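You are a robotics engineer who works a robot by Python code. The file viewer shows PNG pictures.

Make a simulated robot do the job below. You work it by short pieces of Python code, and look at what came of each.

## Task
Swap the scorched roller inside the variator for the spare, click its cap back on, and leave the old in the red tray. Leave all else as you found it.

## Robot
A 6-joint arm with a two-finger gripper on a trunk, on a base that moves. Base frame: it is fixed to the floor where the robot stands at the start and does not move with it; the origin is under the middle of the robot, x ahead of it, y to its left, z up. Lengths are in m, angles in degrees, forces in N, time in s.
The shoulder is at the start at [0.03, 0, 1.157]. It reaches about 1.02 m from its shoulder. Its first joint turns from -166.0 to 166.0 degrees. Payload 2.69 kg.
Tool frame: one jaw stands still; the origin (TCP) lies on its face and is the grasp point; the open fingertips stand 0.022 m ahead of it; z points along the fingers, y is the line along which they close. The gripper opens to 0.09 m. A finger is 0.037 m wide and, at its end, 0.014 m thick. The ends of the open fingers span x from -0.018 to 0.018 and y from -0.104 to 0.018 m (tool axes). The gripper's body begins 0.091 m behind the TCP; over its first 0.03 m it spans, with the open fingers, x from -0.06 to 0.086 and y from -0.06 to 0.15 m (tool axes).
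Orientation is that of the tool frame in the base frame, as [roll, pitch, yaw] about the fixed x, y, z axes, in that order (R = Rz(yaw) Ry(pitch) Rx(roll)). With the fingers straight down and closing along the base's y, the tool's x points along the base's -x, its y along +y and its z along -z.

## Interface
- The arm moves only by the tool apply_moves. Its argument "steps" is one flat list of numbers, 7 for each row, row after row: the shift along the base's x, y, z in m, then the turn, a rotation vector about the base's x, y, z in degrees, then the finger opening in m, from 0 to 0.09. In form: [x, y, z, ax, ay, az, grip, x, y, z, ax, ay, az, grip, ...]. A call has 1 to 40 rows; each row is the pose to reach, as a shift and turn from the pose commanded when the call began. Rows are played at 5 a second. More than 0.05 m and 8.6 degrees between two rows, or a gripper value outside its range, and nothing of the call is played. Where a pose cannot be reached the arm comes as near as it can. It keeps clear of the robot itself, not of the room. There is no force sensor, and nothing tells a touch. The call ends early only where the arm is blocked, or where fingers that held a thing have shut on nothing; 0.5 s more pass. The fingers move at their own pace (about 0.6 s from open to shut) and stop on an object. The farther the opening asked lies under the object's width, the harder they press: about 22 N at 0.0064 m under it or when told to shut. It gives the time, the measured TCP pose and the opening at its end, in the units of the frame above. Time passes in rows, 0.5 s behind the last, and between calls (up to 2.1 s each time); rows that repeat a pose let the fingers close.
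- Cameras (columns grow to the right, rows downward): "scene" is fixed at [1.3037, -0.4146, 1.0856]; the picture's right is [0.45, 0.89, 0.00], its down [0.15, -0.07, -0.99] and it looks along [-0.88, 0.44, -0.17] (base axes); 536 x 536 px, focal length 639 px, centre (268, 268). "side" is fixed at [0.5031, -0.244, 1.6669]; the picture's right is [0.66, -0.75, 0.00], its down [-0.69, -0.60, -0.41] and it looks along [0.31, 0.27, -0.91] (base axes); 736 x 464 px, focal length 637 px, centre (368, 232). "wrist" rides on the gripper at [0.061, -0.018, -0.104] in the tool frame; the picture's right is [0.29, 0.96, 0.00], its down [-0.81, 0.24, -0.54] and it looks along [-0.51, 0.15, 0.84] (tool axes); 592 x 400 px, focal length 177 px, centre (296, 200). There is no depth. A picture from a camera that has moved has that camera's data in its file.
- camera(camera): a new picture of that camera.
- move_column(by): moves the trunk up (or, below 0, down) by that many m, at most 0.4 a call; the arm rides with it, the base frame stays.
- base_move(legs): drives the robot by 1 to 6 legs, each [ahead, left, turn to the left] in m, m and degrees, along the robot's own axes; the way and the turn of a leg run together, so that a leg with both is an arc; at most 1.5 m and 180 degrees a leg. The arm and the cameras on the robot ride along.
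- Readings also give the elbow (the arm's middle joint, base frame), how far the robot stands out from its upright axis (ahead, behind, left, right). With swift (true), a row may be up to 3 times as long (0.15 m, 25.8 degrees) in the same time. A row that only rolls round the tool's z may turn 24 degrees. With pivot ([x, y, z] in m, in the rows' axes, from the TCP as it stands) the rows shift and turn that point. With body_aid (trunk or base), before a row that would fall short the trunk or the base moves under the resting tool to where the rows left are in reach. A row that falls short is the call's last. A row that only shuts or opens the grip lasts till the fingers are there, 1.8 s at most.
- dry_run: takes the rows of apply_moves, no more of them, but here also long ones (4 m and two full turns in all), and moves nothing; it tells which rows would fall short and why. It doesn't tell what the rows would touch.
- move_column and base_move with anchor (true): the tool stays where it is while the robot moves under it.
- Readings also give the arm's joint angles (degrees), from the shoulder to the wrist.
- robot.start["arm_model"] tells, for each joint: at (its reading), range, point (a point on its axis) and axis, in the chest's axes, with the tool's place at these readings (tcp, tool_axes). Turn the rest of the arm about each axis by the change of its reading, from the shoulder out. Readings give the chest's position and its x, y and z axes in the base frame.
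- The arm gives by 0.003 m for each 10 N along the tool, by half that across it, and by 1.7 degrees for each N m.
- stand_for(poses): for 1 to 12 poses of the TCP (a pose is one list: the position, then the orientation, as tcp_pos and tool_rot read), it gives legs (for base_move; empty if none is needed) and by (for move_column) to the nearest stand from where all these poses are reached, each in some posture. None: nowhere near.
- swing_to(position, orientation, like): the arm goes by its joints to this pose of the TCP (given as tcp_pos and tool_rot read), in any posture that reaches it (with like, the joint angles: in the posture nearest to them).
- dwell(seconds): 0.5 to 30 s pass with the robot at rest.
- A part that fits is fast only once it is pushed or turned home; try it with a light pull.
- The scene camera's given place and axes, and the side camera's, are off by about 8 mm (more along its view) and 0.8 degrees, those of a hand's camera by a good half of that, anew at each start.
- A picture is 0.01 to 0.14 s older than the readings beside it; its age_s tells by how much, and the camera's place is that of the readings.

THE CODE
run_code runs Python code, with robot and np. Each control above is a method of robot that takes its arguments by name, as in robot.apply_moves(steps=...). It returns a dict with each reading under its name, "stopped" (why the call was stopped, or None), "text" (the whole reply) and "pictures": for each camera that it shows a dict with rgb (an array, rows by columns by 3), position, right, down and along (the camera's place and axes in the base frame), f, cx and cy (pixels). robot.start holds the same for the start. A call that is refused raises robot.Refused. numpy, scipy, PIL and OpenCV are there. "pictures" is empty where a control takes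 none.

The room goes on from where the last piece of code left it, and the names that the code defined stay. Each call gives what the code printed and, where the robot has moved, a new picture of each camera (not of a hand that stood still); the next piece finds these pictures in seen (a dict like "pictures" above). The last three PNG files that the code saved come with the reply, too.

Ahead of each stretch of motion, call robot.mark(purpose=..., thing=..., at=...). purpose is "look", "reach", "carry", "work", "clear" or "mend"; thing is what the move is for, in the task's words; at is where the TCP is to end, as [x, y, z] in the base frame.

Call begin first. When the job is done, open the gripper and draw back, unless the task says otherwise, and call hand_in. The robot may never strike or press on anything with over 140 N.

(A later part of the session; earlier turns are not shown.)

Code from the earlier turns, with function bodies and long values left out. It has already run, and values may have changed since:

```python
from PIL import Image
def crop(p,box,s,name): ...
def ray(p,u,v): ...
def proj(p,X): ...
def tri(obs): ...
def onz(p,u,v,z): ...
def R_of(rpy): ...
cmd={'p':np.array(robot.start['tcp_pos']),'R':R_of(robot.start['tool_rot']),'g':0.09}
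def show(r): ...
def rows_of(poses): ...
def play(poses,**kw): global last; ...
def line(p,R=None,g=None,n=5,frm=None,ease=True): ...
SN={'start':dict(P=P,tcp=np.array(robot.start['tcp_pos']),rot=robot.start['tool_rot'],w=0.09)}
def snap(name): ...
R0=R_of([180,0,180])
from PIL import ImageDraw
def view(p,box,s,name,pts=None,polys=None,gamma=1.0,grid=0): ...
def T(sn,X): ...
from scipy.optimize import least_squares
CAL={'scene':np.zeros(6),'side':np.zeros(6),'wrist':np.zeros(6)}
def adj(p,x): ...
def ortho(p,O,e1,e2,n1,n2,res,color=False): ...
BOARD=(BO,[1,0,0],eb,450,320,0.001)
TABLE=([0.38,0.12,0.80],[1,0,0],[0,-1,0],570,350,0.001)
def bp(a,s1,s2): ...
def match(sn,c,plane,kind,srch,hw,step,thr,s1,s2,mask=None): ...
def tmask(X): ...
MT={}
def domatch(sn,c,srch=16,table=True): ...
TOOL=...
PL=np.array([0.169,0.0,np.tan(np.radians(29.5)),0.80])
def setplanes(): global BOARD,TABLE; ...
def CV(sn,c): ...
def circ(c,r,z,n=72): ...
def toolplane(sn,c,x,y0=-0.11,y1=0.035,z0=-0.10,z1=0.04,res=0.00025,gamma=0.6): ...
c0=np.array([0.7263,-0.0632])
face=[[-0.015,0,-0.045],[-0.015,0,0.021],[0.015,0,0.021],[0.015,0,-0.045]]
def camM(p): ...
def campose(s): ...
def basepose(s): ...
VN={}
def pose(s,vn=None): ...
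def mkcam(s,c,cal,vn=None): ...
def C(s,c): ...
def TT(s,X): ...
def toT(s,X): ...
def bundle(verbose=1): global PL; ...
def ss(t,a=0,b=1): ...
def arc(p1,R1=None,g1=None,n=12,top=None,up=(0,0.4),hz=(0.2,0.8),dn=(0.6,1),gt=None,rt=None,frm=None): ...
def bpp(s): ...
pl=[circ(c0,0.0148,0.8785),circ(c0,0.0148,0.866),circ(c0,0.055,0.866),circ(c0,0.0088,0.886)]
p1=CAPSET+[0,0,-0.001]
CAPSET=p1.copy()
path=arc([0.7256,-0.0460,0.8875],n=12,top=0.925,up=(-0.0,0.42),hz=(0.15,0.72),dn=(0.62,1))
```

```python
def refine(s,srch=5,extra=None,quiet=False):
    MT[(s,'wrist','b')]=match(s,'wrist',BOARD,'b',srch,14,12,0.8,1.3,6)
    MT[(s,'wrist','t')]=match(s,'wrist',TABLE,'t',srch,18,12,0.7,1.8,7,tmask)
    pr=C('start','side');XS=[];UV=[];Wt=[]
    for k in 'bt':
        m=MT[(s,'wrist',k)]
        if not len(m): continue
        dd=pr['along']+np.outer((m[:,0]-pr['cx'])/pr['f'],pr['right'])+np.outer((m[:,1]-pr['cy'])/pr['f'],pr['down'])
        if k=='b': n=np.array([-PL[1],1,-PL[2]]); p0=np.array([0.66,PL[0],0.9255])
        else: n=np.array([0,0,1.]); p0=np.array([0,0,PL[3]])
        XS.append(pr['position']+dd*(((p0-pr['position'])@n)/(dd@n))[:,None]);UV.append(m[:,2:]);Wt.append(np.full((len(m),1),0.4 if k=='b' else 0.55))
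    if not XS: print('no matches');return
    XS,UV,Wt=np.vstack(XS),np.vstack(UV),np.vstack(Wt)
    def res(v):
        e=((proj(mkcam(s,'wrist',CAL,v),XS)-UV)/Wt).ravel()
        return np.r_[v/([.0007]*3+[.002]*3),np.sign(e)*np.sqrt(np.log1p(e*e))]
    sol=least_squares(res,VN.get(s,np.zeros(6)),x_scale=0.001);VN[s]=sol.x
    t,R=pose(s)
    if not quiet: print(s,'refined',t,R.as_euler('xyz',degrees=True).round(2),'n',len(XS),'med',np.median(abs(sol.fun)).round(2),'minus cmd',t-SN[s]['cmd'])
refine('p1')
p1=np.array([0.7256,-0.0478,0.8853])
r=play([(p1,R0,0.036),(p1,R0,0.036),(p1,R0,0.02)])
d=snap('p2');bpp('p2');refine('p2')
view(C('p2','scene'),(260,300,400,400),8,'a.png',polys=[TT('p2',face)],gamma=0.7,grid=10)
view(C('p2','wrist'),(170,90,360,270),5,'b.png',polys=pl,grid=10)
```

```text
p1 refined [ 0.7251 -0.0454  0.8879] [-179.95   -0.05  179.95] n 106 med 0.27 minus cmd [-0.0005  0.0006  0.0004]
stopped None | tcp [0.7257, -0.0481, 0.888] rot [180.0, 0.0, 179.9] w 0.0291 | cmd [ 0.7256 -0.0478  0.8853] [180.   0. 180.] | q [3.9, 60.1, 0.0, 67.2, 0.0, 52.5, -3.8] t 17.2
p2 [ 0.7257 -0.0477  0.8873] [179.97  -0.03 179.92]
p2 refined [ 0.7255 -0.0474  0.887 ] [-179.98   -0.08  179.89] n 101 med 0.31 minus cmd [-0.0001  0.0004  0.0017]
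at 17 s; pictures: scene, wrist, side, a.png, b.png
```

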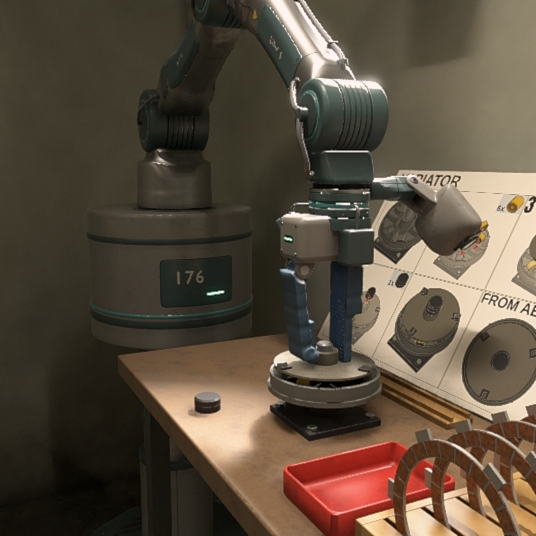

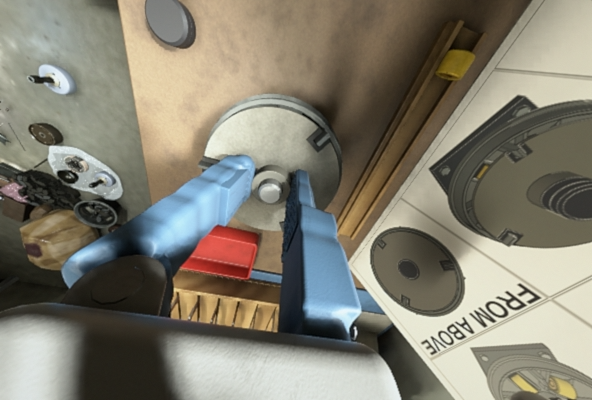

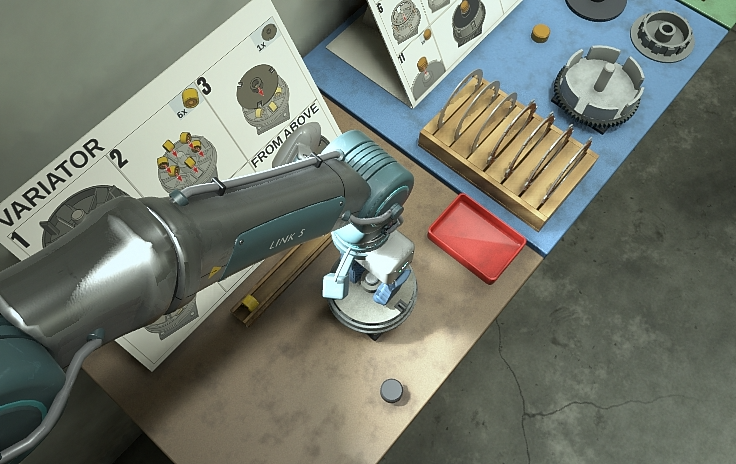

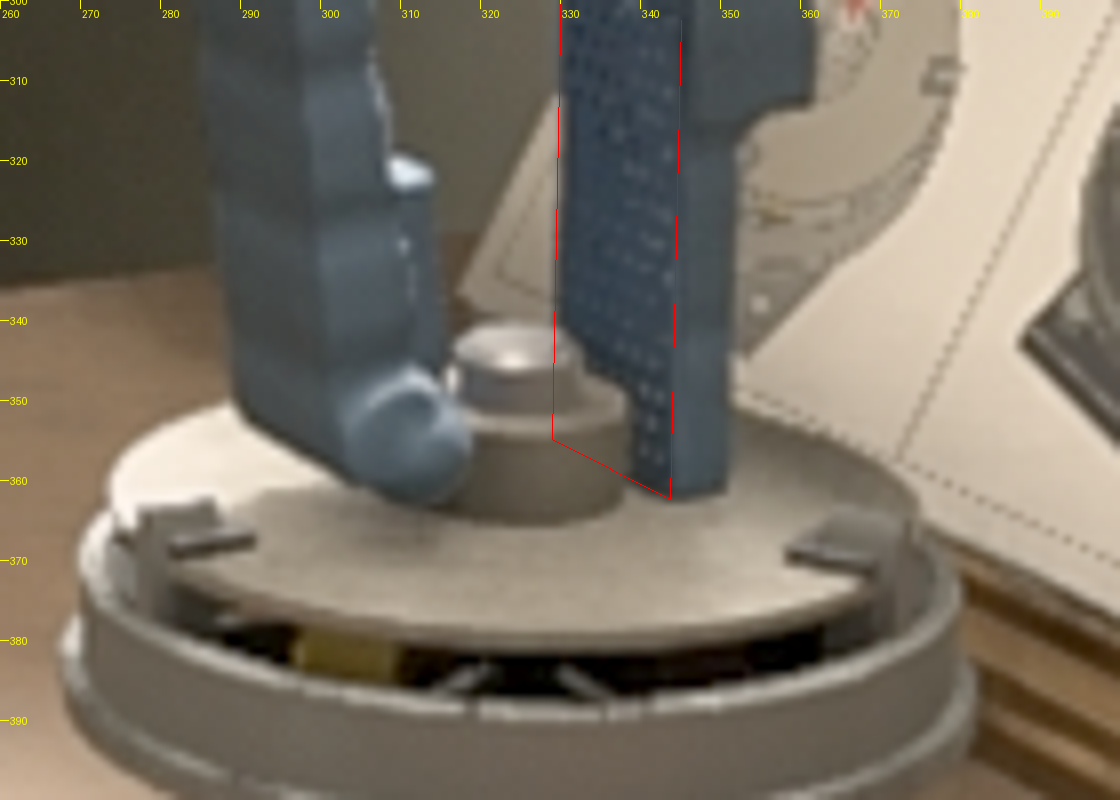

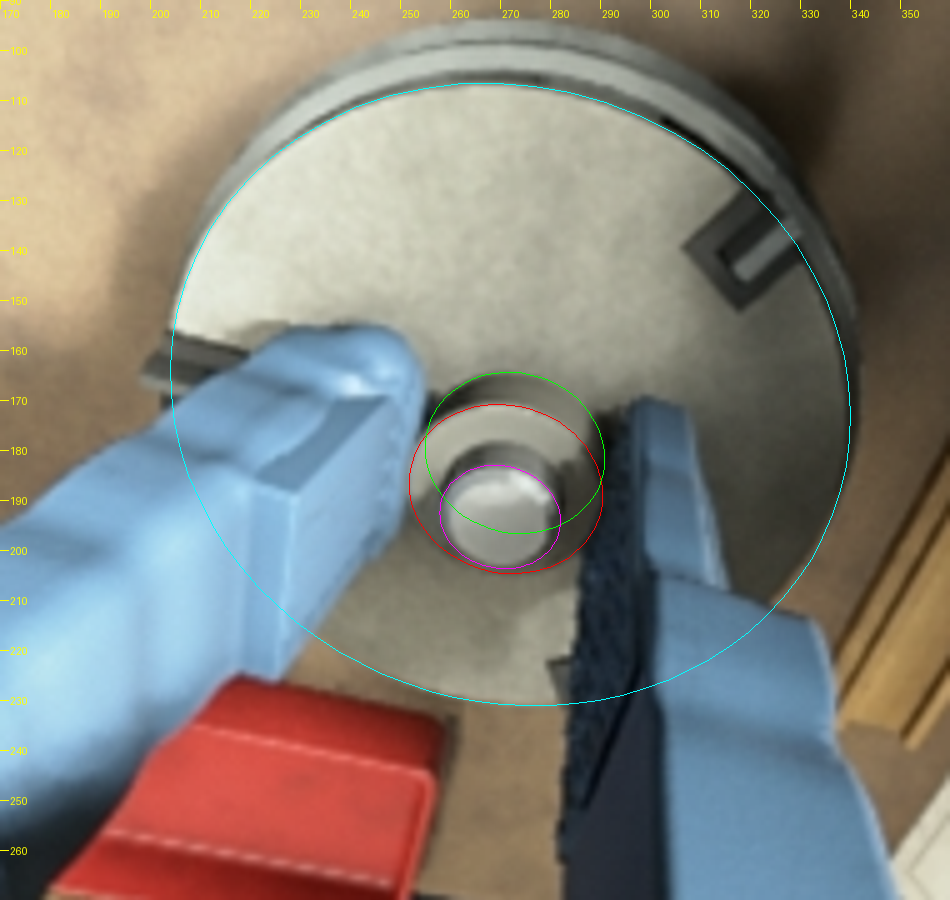

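```python
PLGRIP=cmd['p'].copy()
robot.mark(purpose='carry',thing='variator ramp plate',at=[0.54,-0.075,0.826])
r=play(line(PLGRIP+[0,0,0.045],n=9))
d=snap('p3');bpp('p3');refine('p3')
view(C('p3','scene'),(260,280,400,400),8,'a.png',polys=[TT('p3',face)],gamma=0.6,grid=10)
view(C('p3','wrist'),(170,90,360,270),5,'b.png',grid=10)
```

```text
stopped None | tcp [0.7259, -0.0484, 0.9323] rot [180.0, 0.0, 179.9] w 0.0291 | cmd [ 0.7256 -0.0478  0.9303] [180.   0. 180.] | q [3.9, 56.2, 0.0, 67.8, 0.0, 55.9, -3.9] t 19.3
p3 [ 0.7251 -0.0474  0.932 ] [-179.99   -0.04  179.89]
p3 refined [ 0.725  -0.0476  0.9313] [-179.99   -0.12  179.89] n 161 med 0.26 minus cmd [-0.0006  0.0002  0.001 ]
at 19 s; pictures: scene, wrist, side, a.png, b.png
```

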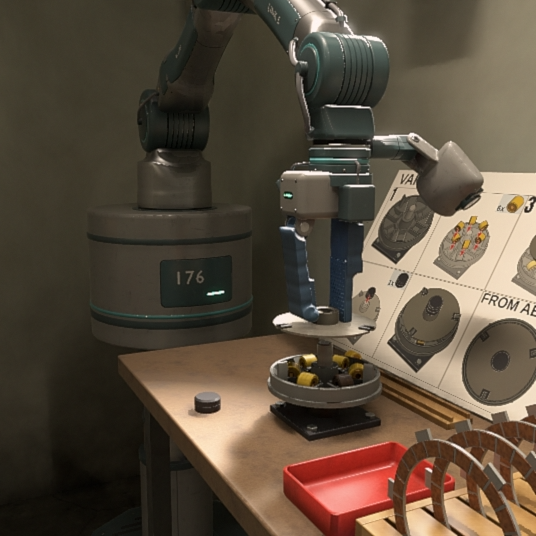

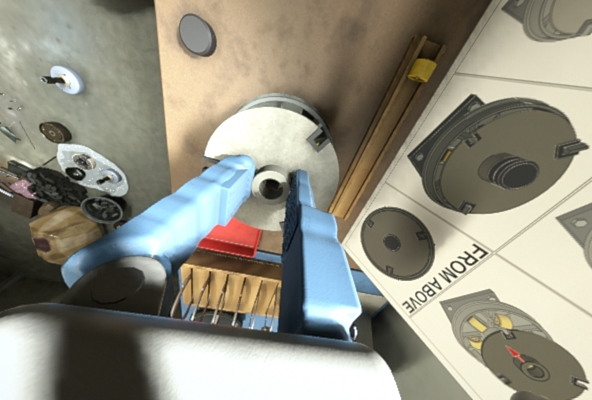

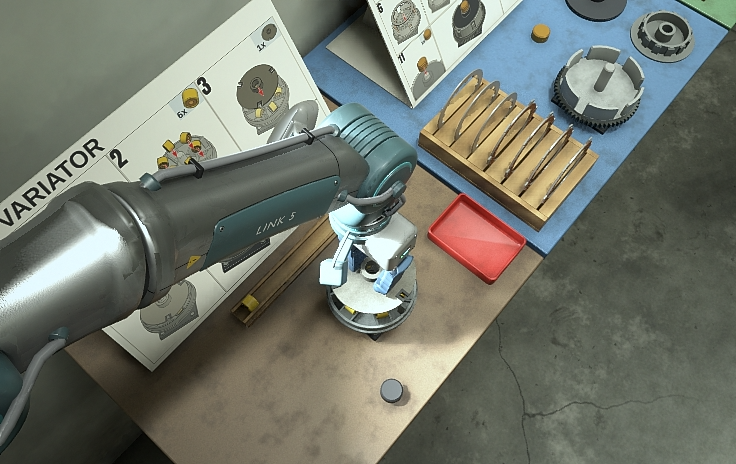

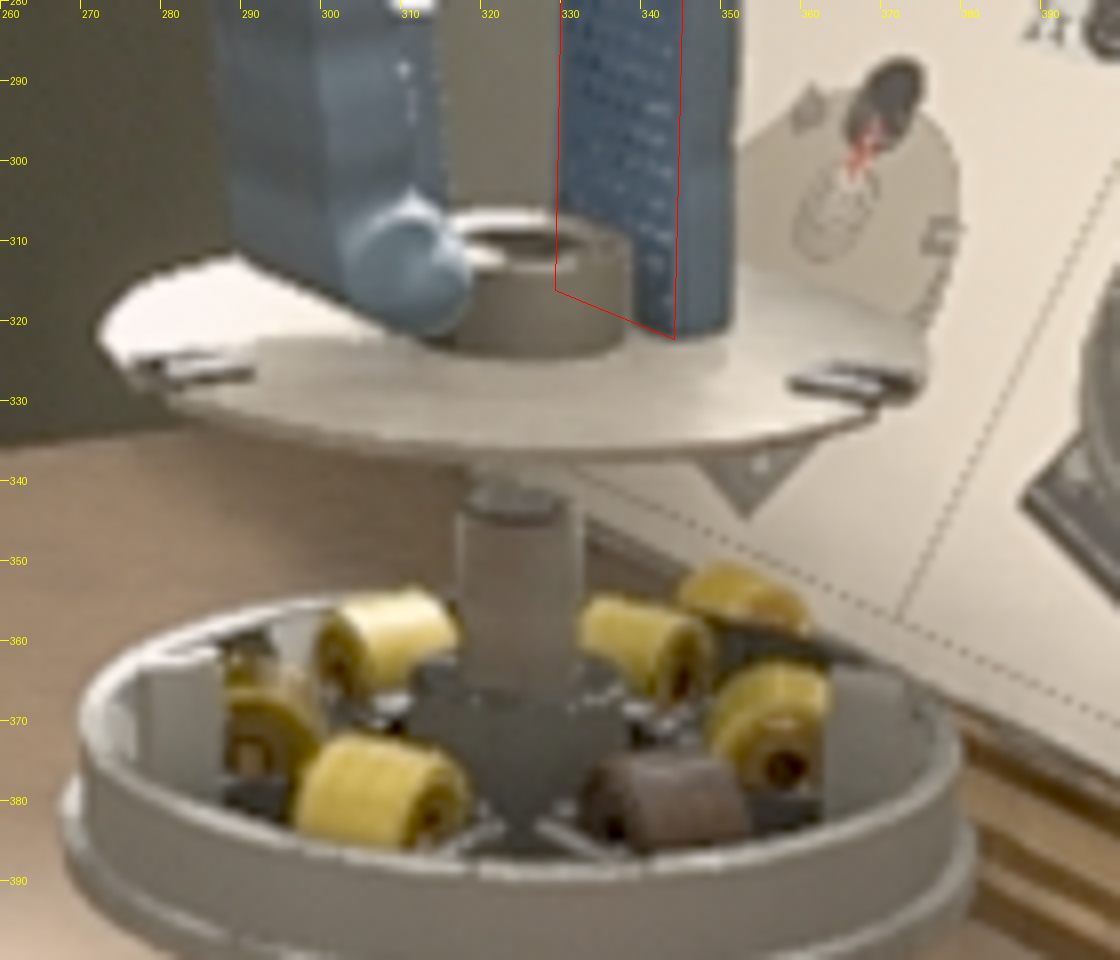

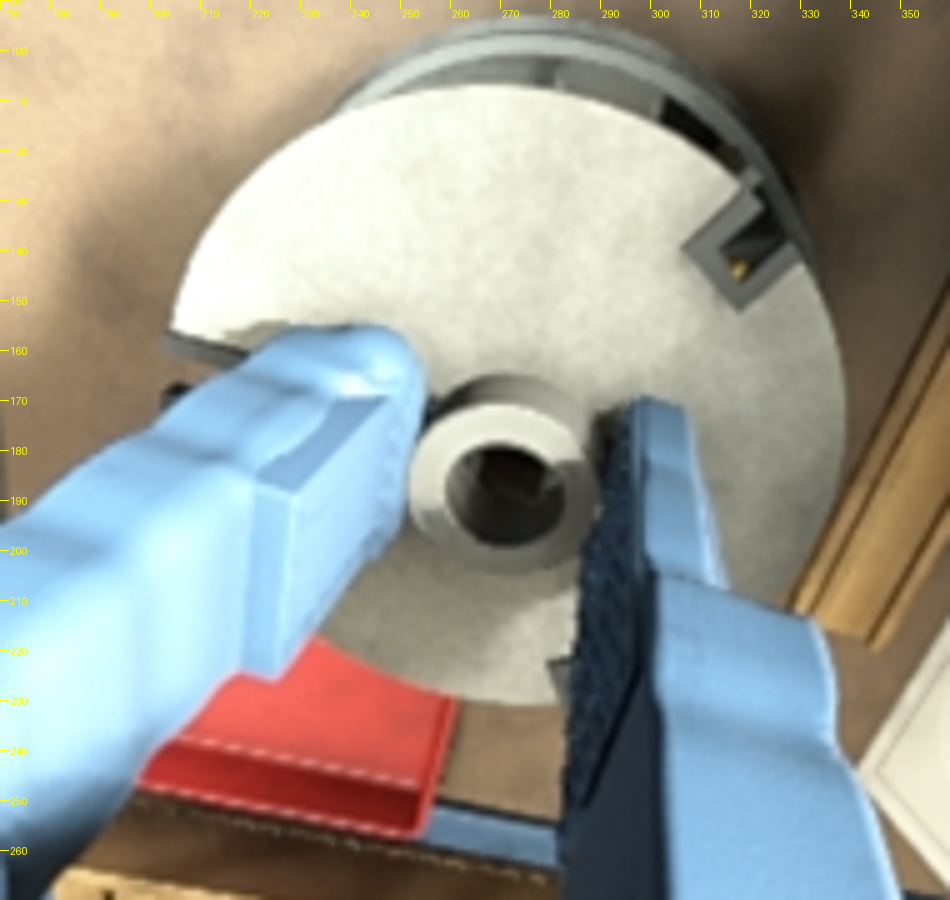

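```python
PLSET=np.array([0.545,-0.070,0.8226])
path=arc(PLSET,n=15,hz=(0,0.62),dn=(0.36,1))
for p,_,_ in path: print(p,round(np.hypot(*(p[:2]+[0,-0.015]-c0))-0.055-0.063,3),round(p[2]-0.0245,3))
r=play(path)
d=snap('p4');bpp('p4');refine('p4')
view(C('p4','scene'),(180,300,400,430),6,'a.png',gamma=0.7,grid=10)
view(C('p4','side'),(315,230,430,350),9,'b.png',grid=10)
view(C('p4','wrist'),(170,90,360,330),4,'c.png',grid=10)
```

```text
[ 0.7198 -0.0485  0.9303] -0.111 0.906
[ 0.7041 -0.0504  0.9303] -0.096 0.906
[ 0.6813 -0.0532  0.9303] -0.073 0.906
[ 0.6541 -0.0566  0.9303] -0.045 0.906
[ 0.6251 -0.0602  0.9303] -0.016 0.906
[ 0.5971 -0.0636  0.9291] 0.012 0.905
[ 0.5727 -0.0666  0.9223] 0.037 0.898
[ 0.5546 -0.0688  0.9109] 0.055 0.886
[ 0.5456 -0.0699  0.8962] 0.064 0.872
[ 0.545  -0.07    0.8798] 0.065 0.855
[ 0.545  -0.07    0.8631] 0.065 0.839
[ 0.545  -0.07    0.8476] 0.065 0.823
[ 0.545  -0.07    0.8347] 0.065 0.81
[ 0.545  -0.07    0.8259] 0.065 0.801
[ 0.545  -0.07    0.8226] 0.065 0.798
stopped None | tcp [0.5453, -0.0716, 0.8246] rot [179.9, 0.1, 179.9] w 0.0291 | cmd [ 0.545  -0.07    0.8226] [180.   0. 180.] | q [7.9, 48.9, 0.0, 107.8, 0.2, 23.1, -8.0] t 22.6
p4 [ 0.5452 -0.0709  0.8245] [179.87   0.07 179.91]
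p4 refined [ 0.5454 -0.0702  0.8245] [179.9   -0.01 179.9 ] n 68 med 0.38 minus cmd [ 0.0004 -0.0002  0.0019]
at 23 s; pictures: scene, wrist, side, a.png, b.png, c.png
```

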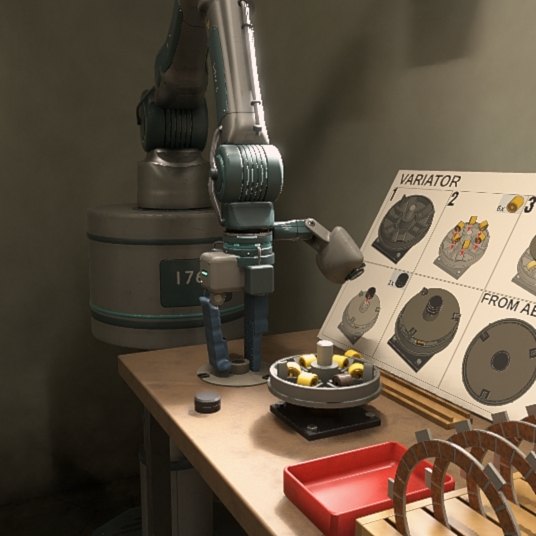

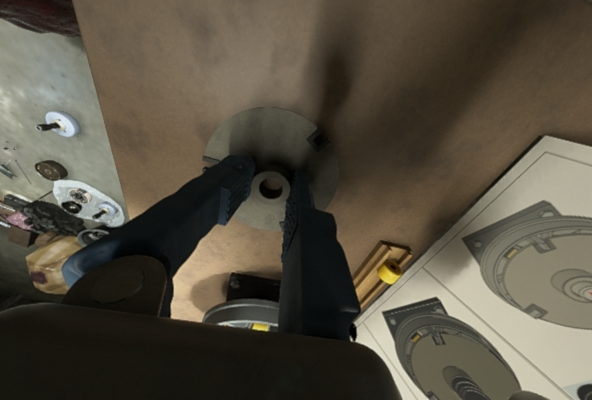

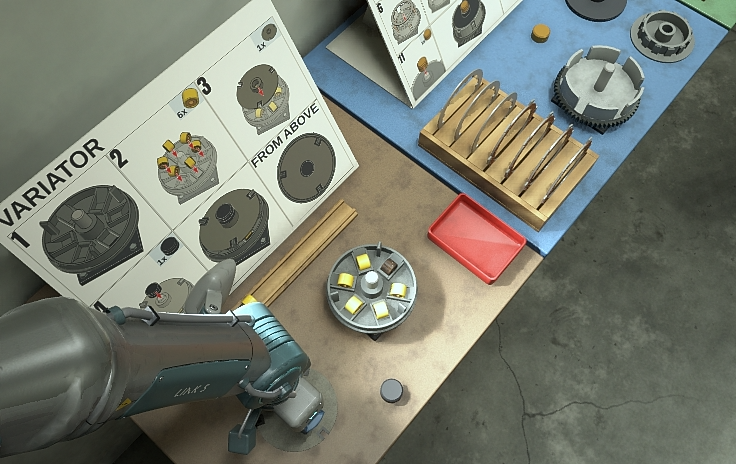

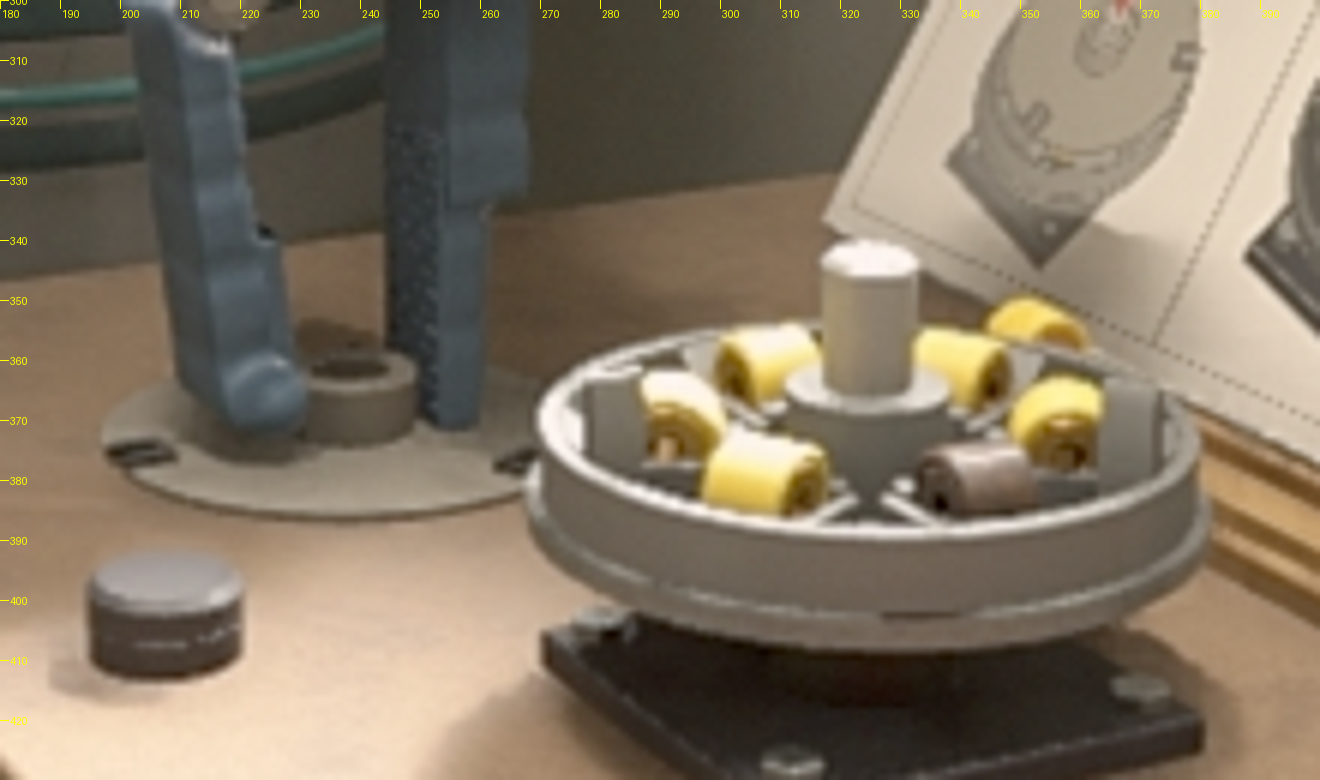

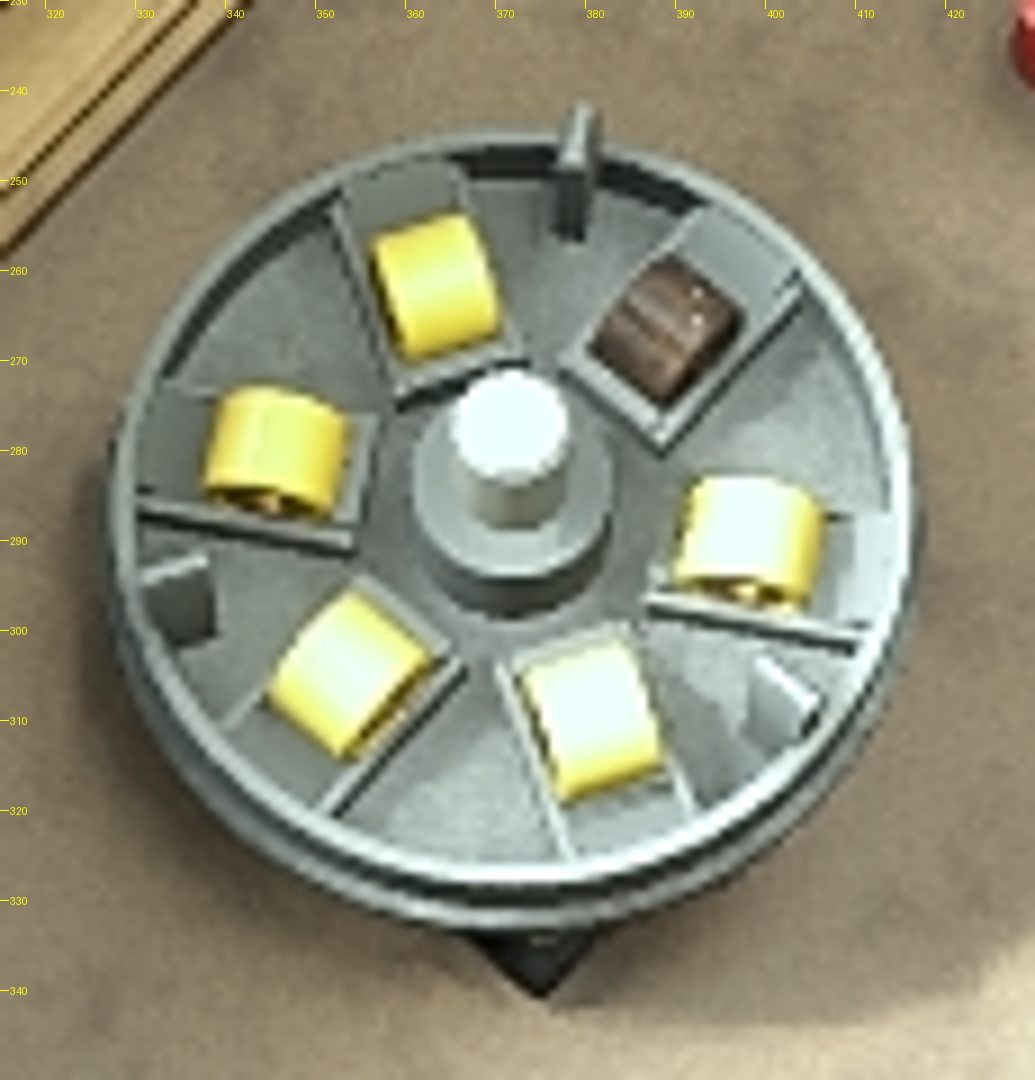

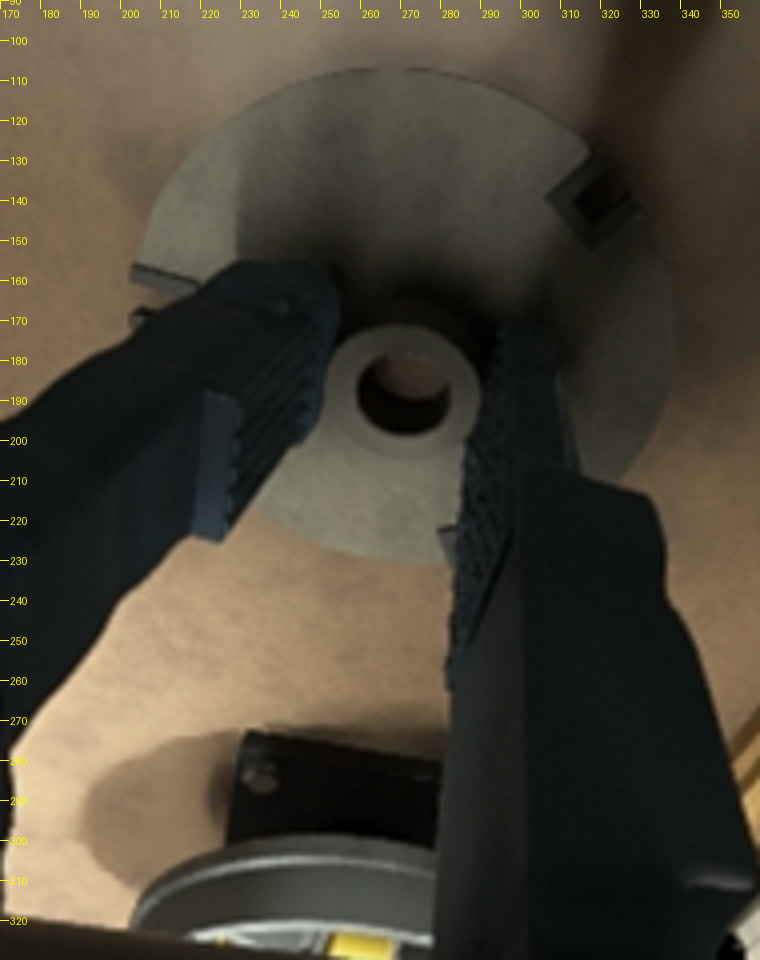

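```python
c0=np.array([0.7262,-0.0631])
def frame(a):
    a=np.radians(a);return np.array([np.cos(a),np.sin(a),0]),np.array([-np.sin(a),np.cos(a),0])
def cyl_lines(c,ax,r,L):
    ax=np.array(ax,float);e1=np.cross(ax,[0,0,1.]);e1/=np.linalg.norm(e1);e2=np.cross(e1,ax)
    a=np.linspace(0,2*np.pi,49);ring=np.outer(np.cos(a),e1)*r+np.outer(np.sin(a),e2)*r
    return [c+ax*L/2+ring,c-ax*L/2+ring]
M=dict(rr=0.0358,rz=0.852,r=0.010,L=0.0155,wz=0.848,wi=0.0088,wo=0.0110,w0=0.0225,rimz=0.8555,rim=0.060,bz=0.8625,ribz=0.871,rib0=0.046,rib1=0.057,a0=0)
def model_lines(M):
    O=np.r_[c0,0];Z=np.array([0,0,1.]);G=[[],[],[],[]]
    for k in range(6):
        er,et=frame(60*k+M['a0'])
        G[0]+=cyl_lines(O+er*M['rr']+Z*M['rz'],et,M['r'],M['L'])
        G[1].append([O+er*a+et*b+Z*M['wz'] for a,b in[(0.055,M['wo']),(M['w0'],M['wo']),(M['w0'],-M['wo']),(0.055,-M['wo'])]])
    G[2]=[circ(c0,M['rim'],M['rimz']),circ(c0,M['rim']-0.003,M['rimz']),circ(c0,0.015,M['bz']),circ(c0,0.0088,0.886)]
    for k in range(3):
        er,et=frame(30+120*k+M['a0']);G[3].append([O+er*a+Z*b for a,b in[(M['rib0'],0.842),(M['rib0'],M['ribz']),(M['rib1'],M['ribz']),(M['rib1'],0.855)]])
    return G
def viewG(p,box,s,name,G,gamma=1.0):
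    im=view(p,box,s,name,gamma=gamma,grid=10);dr=ImageDraw.Draw(im)
    for g,col in zip(G,[(255,0,0),(0,0,255),(0,200,0),(255,0,255),(0,255,255),(255,128,0)]):
        for pl in g: dr.line([((u-box[0])*s,(v-box[1])*s) for u,v in proj(p,np.array(pl))],fill=col)
    im.save(name);return im
G=model_lines(M)
viewG(C('p4','scene'),(262,332,388,402),11,'a.png',G,0.8)
viewG(C('p4','side'),(320,236,424,338),11,'b.png',G)
```

```text
at 23 s; pictures: a.png, b.png
```

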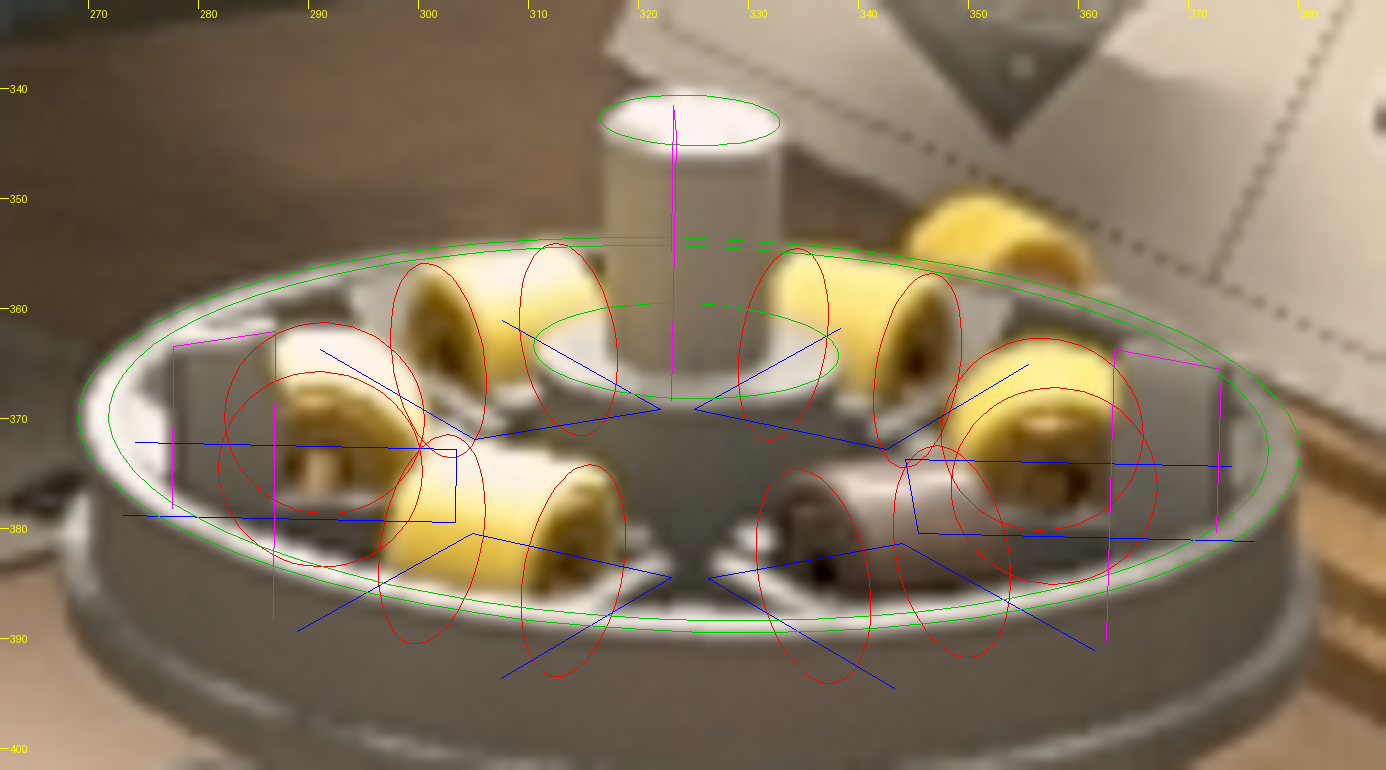

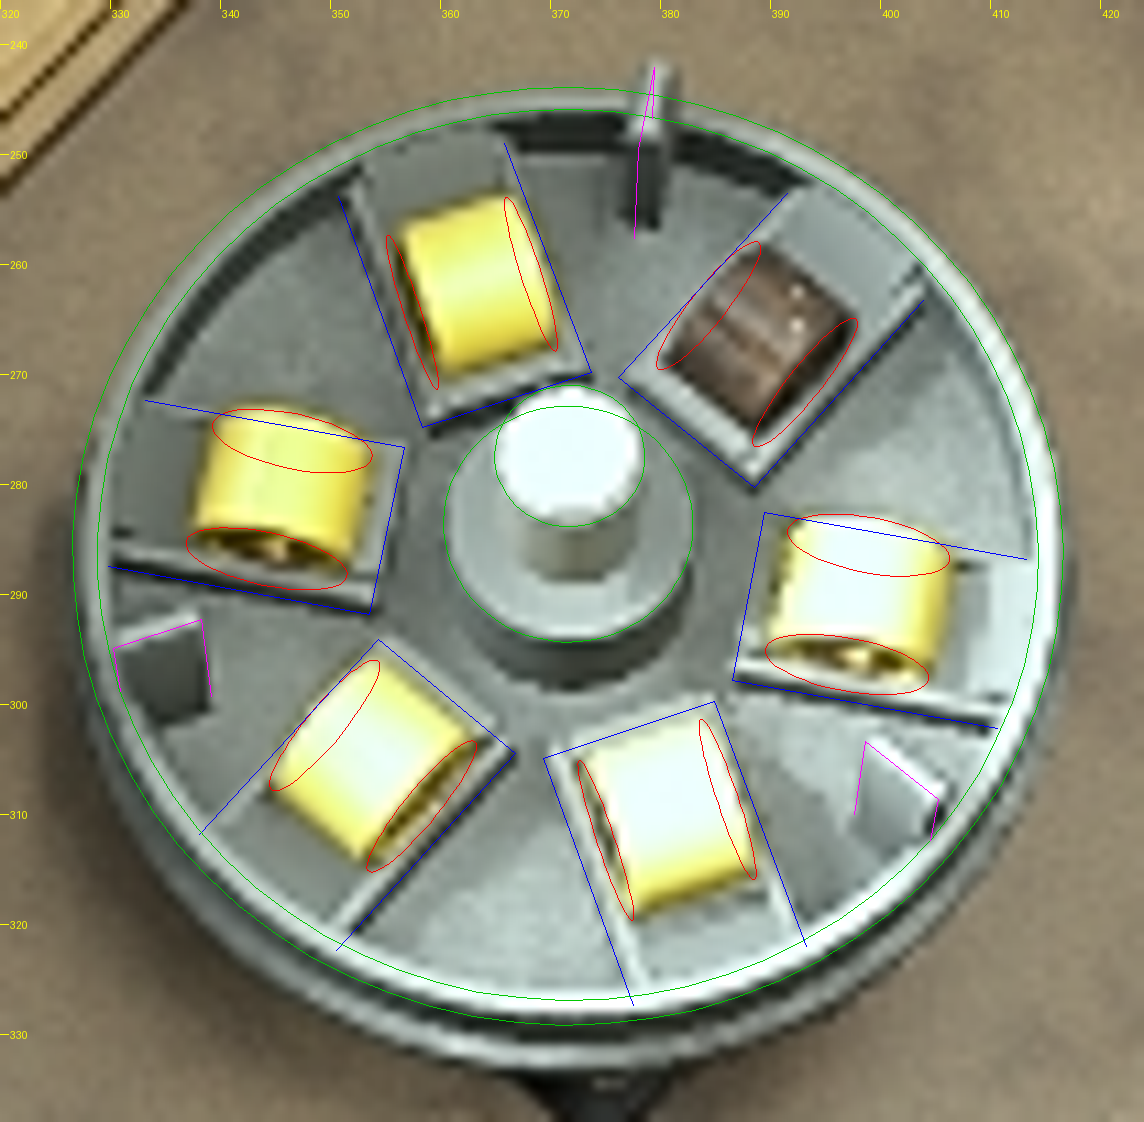

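```python
def toolplane(sn,c,x,y0=-0.11,y1=0.035,z0=-0.10,z1=0.04,res=0.00025,gamma=0.6,step=10):
    t,R=pose(sn)
    im,_,_=ortho(C(sn,c),TT(sn,[x,y0,z0]),R.apply([0,1,0]),R.apply([0,0,1]),int(round((y1-y0)/res)),int(round((z1-z0)/res)),res,color=True)
    im=Image.fromarray((255*(im/255.)**gamma).astype(np.uint8));dr=ImageDraw.Draw(im)
    ys=np.arange(np.ceil(y0*1000/step)*step,y1*1000,step);zs=np.arange(np.ceil(z0*1000/step)*step,z1*1000,step)
    for y in ys:
        dr.text(((y/1000-y0)/res,0),str(int(y)),fill=(255,255,0))
        for z in zs:
            u,v=(y/1000-y0)/res,(z/1000-z0)/res; dr.line([(u-2,v),(u+2,v)],fill=(255,0,0));dr.line([(u,v-2),(u,v+2)],fill=(255,0,0))
    for z in zs: dr.text((0,(z/1000-z0)/res),str(int(z)),fill=(255,255,0))
    return np.array(im)
kw=dict(y0=-0.09,y1=0.19,z0=-0.2,z1=-0.05,res=0.0004,step=20)
Image.fromarray(np.vstack([np.hstack([toolplane('start','scene',0,**kw),toolplane('h1','scene',0,**kw)]),np.hstack([toolplane('c4','scene',0,**kw),toolplane('p4','scene',0,**kw)])])).save('a.png')
kw=dict(y0=-0.08,y1=-0.02,z0=-0.035,z1=0.025,res=0.00014,step=5)
Image.fromarray(np.vstack([np.hstack([toolplane(s,'scene',-0.015,**kw) for s in('h1','p1','c3')]),np.hstack([toolplane(s,'scene',-0.015,**kw) for s in('c4','c5','p4')])])).save('b.png')
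ims=[view(C('c4','wrist'),(500,160,592,250),6,'t.png',grid=10),view(C('p4','wrist'),(340,225,432,315),6,'t.png',grid=10,gamma=0.7),view(C('p2','wrist'),(405,10,497,100),6,'t.png',grid=10,gamma=0.7),view(C('start','scene'),(400,370,492,460),6,'t.png',grid=10,gamma=0.7)]
Image.fromarray(np.vstack([np.hstack([np.array(i) for i in ims[:2]]),np.hstack([np.array(i) for i in ims[2:]])])).save('c.png')
import os;os.remove('t.png')
```

```text
at 23 s; pictures: a.png, b.png, c.png
```

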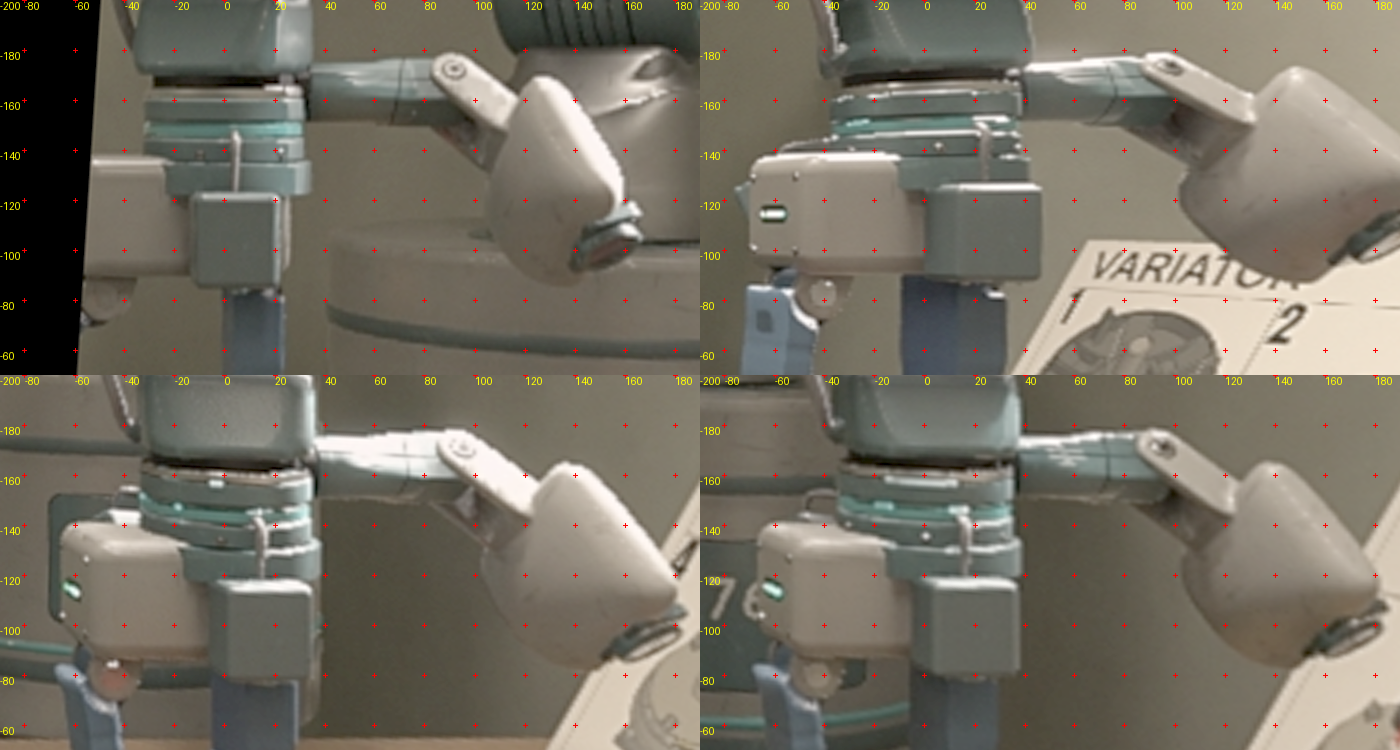

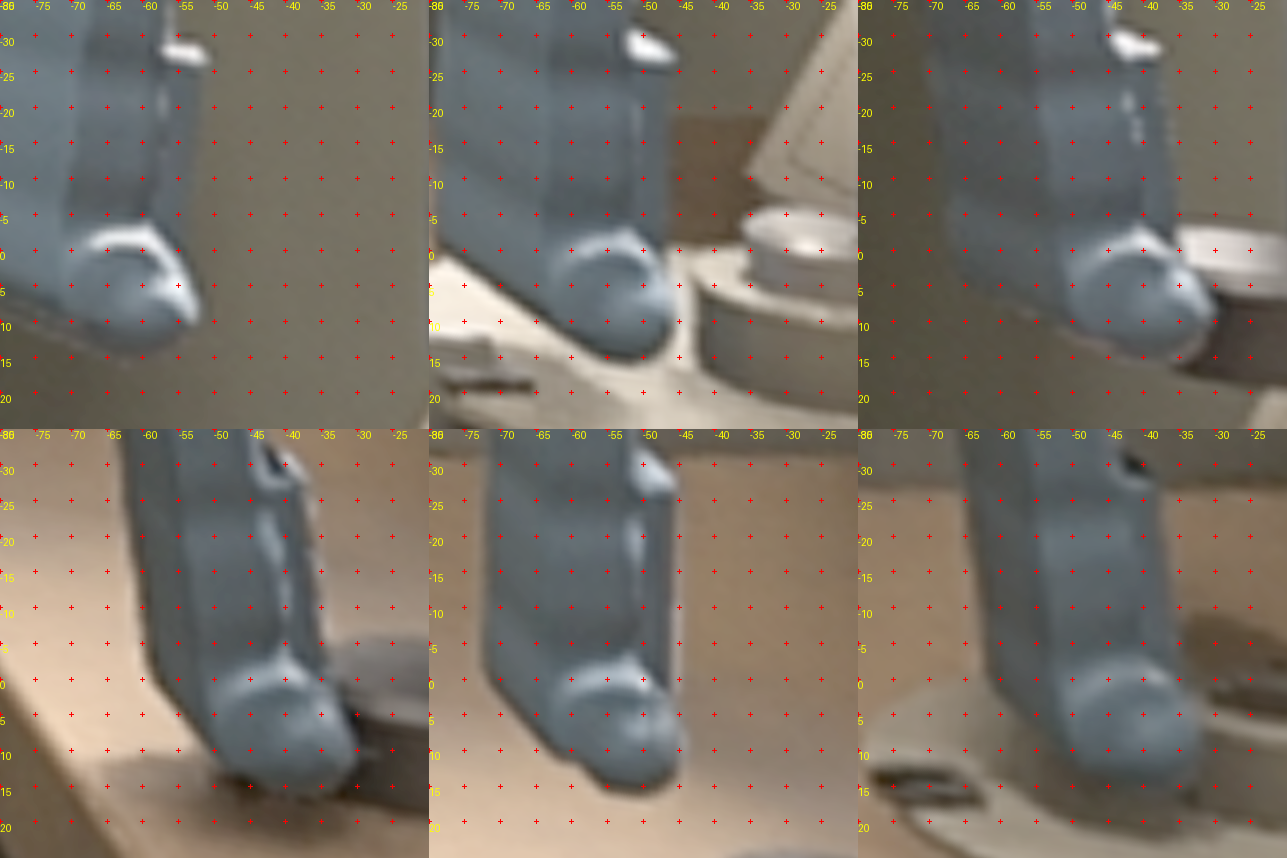

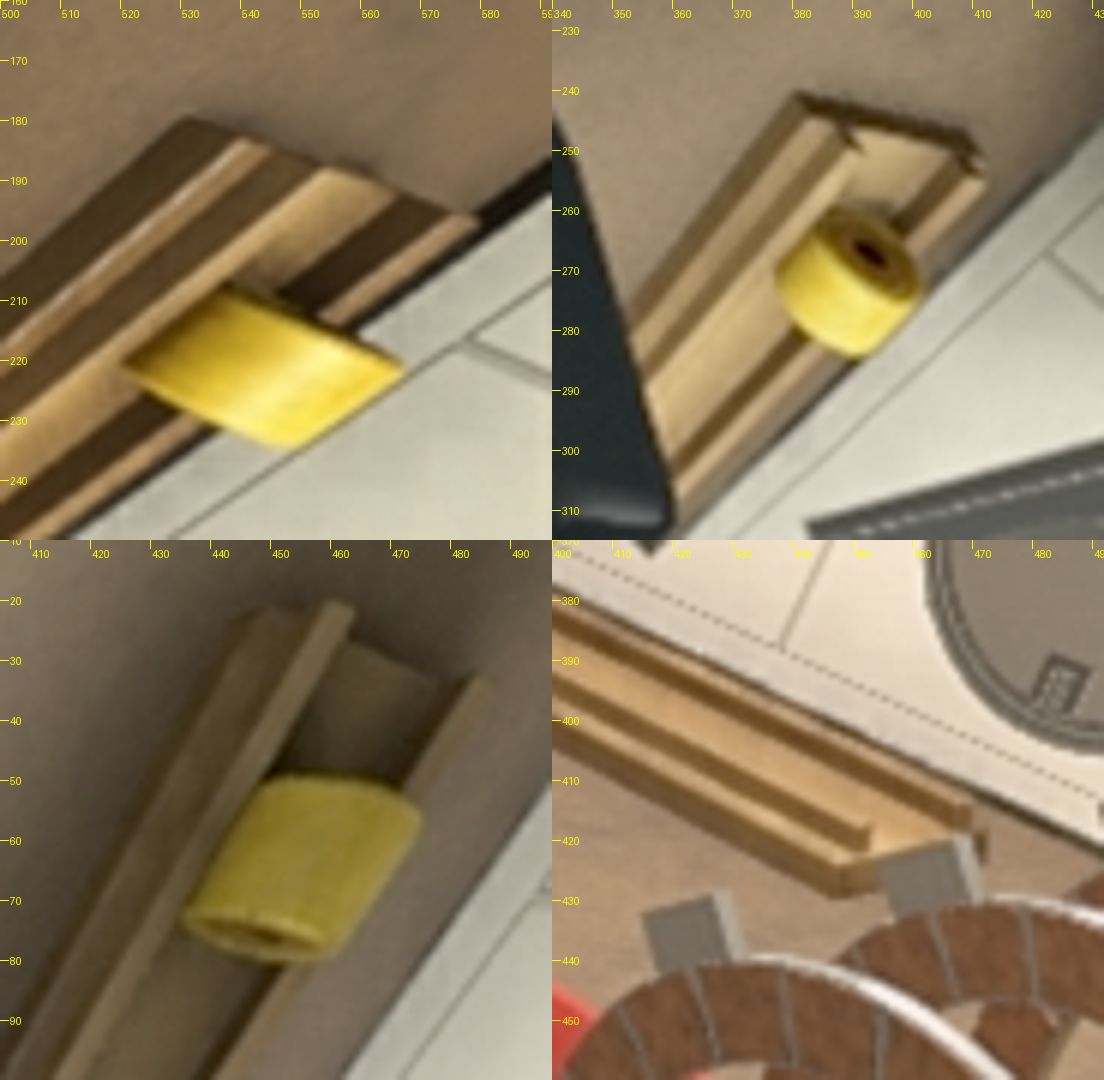

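```python
RP=R_of([180,0,-90])
p1=PLSET+[0,0,-0.0005];PLSET=p1.copy()
path=[(p1,R0,0.043),(p1,R0,0.043),(p1+[0,0.0025,0.002],R0,0.043),(p1+[0,0.003,0.012],R0,0.043),(p1+[0,0.003,0.03],R0,0.043)]
path2=arc([0.7505,-0.0631,0.890],RP,0.021,n=21,top=0.935,up=(0,0.36),hz=(0.08,0.8),dn=(0.72,1),rt=(0.0,0.82),gt=(0.2,0.7),frm=path[-1])
print(robot.dry_run(steps=rows_of(path+path2))['text'])
for p,_,_ in path2: print(p,round(np.hypot(*(p[:2]-c0)),3),round(p[2]-0.022,3))
robot.mark(purpose='clear',thing='variator ramp plate',at=list(path[-1][0]))
r=play(path)
d=snap('p5')
robot.mark(purpose='reach',thing='scorched roller',at=[0.751,-0.063,0.871])
r=play(path2)
d=snap('r1');bpp('r1');refine('r1')
def tipc(w):
    y=-(w+0.008);return np.array([y,-0.084+np.sqrt(0.0948**2-(y+0.049)**2)])
def hand_lines(s,w=None):
    w=SN[s]['w'] if w is None else w;y,z=tipc(w);a=np.linspace(0,2*np.pi,25)
    L=[TT(s,face)]+[TT(s,[[x,0,-0.03],[x,0,0.021],[x,0.008,0.021],[x,0.008,-0.03]]) for x in(-0.015,0.015)]
    L+=[TT(s,np.c_[np.full(25,x),y+0.007*np.cos(a),z+0.007*np.sin(a)]) for x in(-0.0115,0.0115)]
    return L
M.update(rr=0.0355,rz=0.8525,r=0.0098,L=0.015,wz=0.849)
G=model_lines(M)
viewG(C('r1','scene'),(262,300,400,402),9,'a.png',[[],[],[],[],hand_lines('r1')],0.8)
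viewG(C('r1','wrist'),(190,90,380,260),6,'b.png',G+[hand_lines('r1')])
view(C('r1','wrist'),(190,90,380,260),6,'c.png')
```

```text
every row is in reach
[ 0.545  -0.067   0.8561] 0.181 0.834
[ 0.5453 -0.067   0.8664] 0.181 0.844
[ 0.5494 -0.0669  0.8809] 0.177 0.859
[ 0.558  -0.0668  0.8972] 0.168 0.875
[ 0.5704 -0.0665  0.9129] 0.156 0.891
[ 0.5857 -0.0662  0.9259] 0.14 0.904
[ 0.6034 -0.0659  0.9337] 0.123 0.912
[ 0.6227 -0.0655  0.935 ] 0.104 0.913
[ 0.6429 -0.0651  0.935 ] 0.083 0.913
[ 0.6632 -0.0648  0.935 ] 0.063 0.913
[ 0.683  -0.0644  0.935 ] 0.043 0.913
[ 0.7015 -0.064   0.935 ] 0.025 0.913
[ 0.7181 -0.0637  0.935 ] 0.008 0.913
[ 0.732  -0.0635  0.935 ] 0.006 0.913
[ 0.7425 -0.0633  0.935 ] 0.016 0.913
[ 0.7488 -0.0631  0.9323] 0.023 0.91
[ 0.7505 -0.0631  0.9241] 0.024 0.902
[ 0.7505 -0.0631  0.9132] 0.024 0.891
[ 0.7505 -0.0631  0.9021] 0.024 0.88
[ 0.7505 -0.0631  0.8935] 0.024 0.871
[ 0.7505 -0.0631  0.89  ] 0.024 0.868
stopped None | tcp [0.5442, -0.0673, 0.8539] rot [179.9, -0.1, 179.9] w 0.0431 | cmd [ 0.545  -0.067   0.8521] [180.   0. 180.] | q [7.6, 45.4, 0.0, 108.8, 0.4, 25.7, -7.8] t 24.5
stopped None | tcp [0.7518, -0.0619, 0.8925] rot [180.0, 0.0, -89.8] w 0.0217 | cmd [ 0.7505 -0.0631  0.89  ] [-180.    0.  -90.] | q [5.0, 63.8, 0.0, 58.2, 0.0, 57.8, -95.1] t 29.0
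r1 [ 0.7526 -0.0623  0.892 ] [-180.     -0.02  -89.84]
r1 refined [ 0.7514 -0.0636  0.8924] [179.87   0.   -89.85] n 144 med 0.33 minus cmd [ 0.0009 -0.0005  0.0024]
at 29 s; pictures: scene, wrist, side, a.png, b.png, c.png
```

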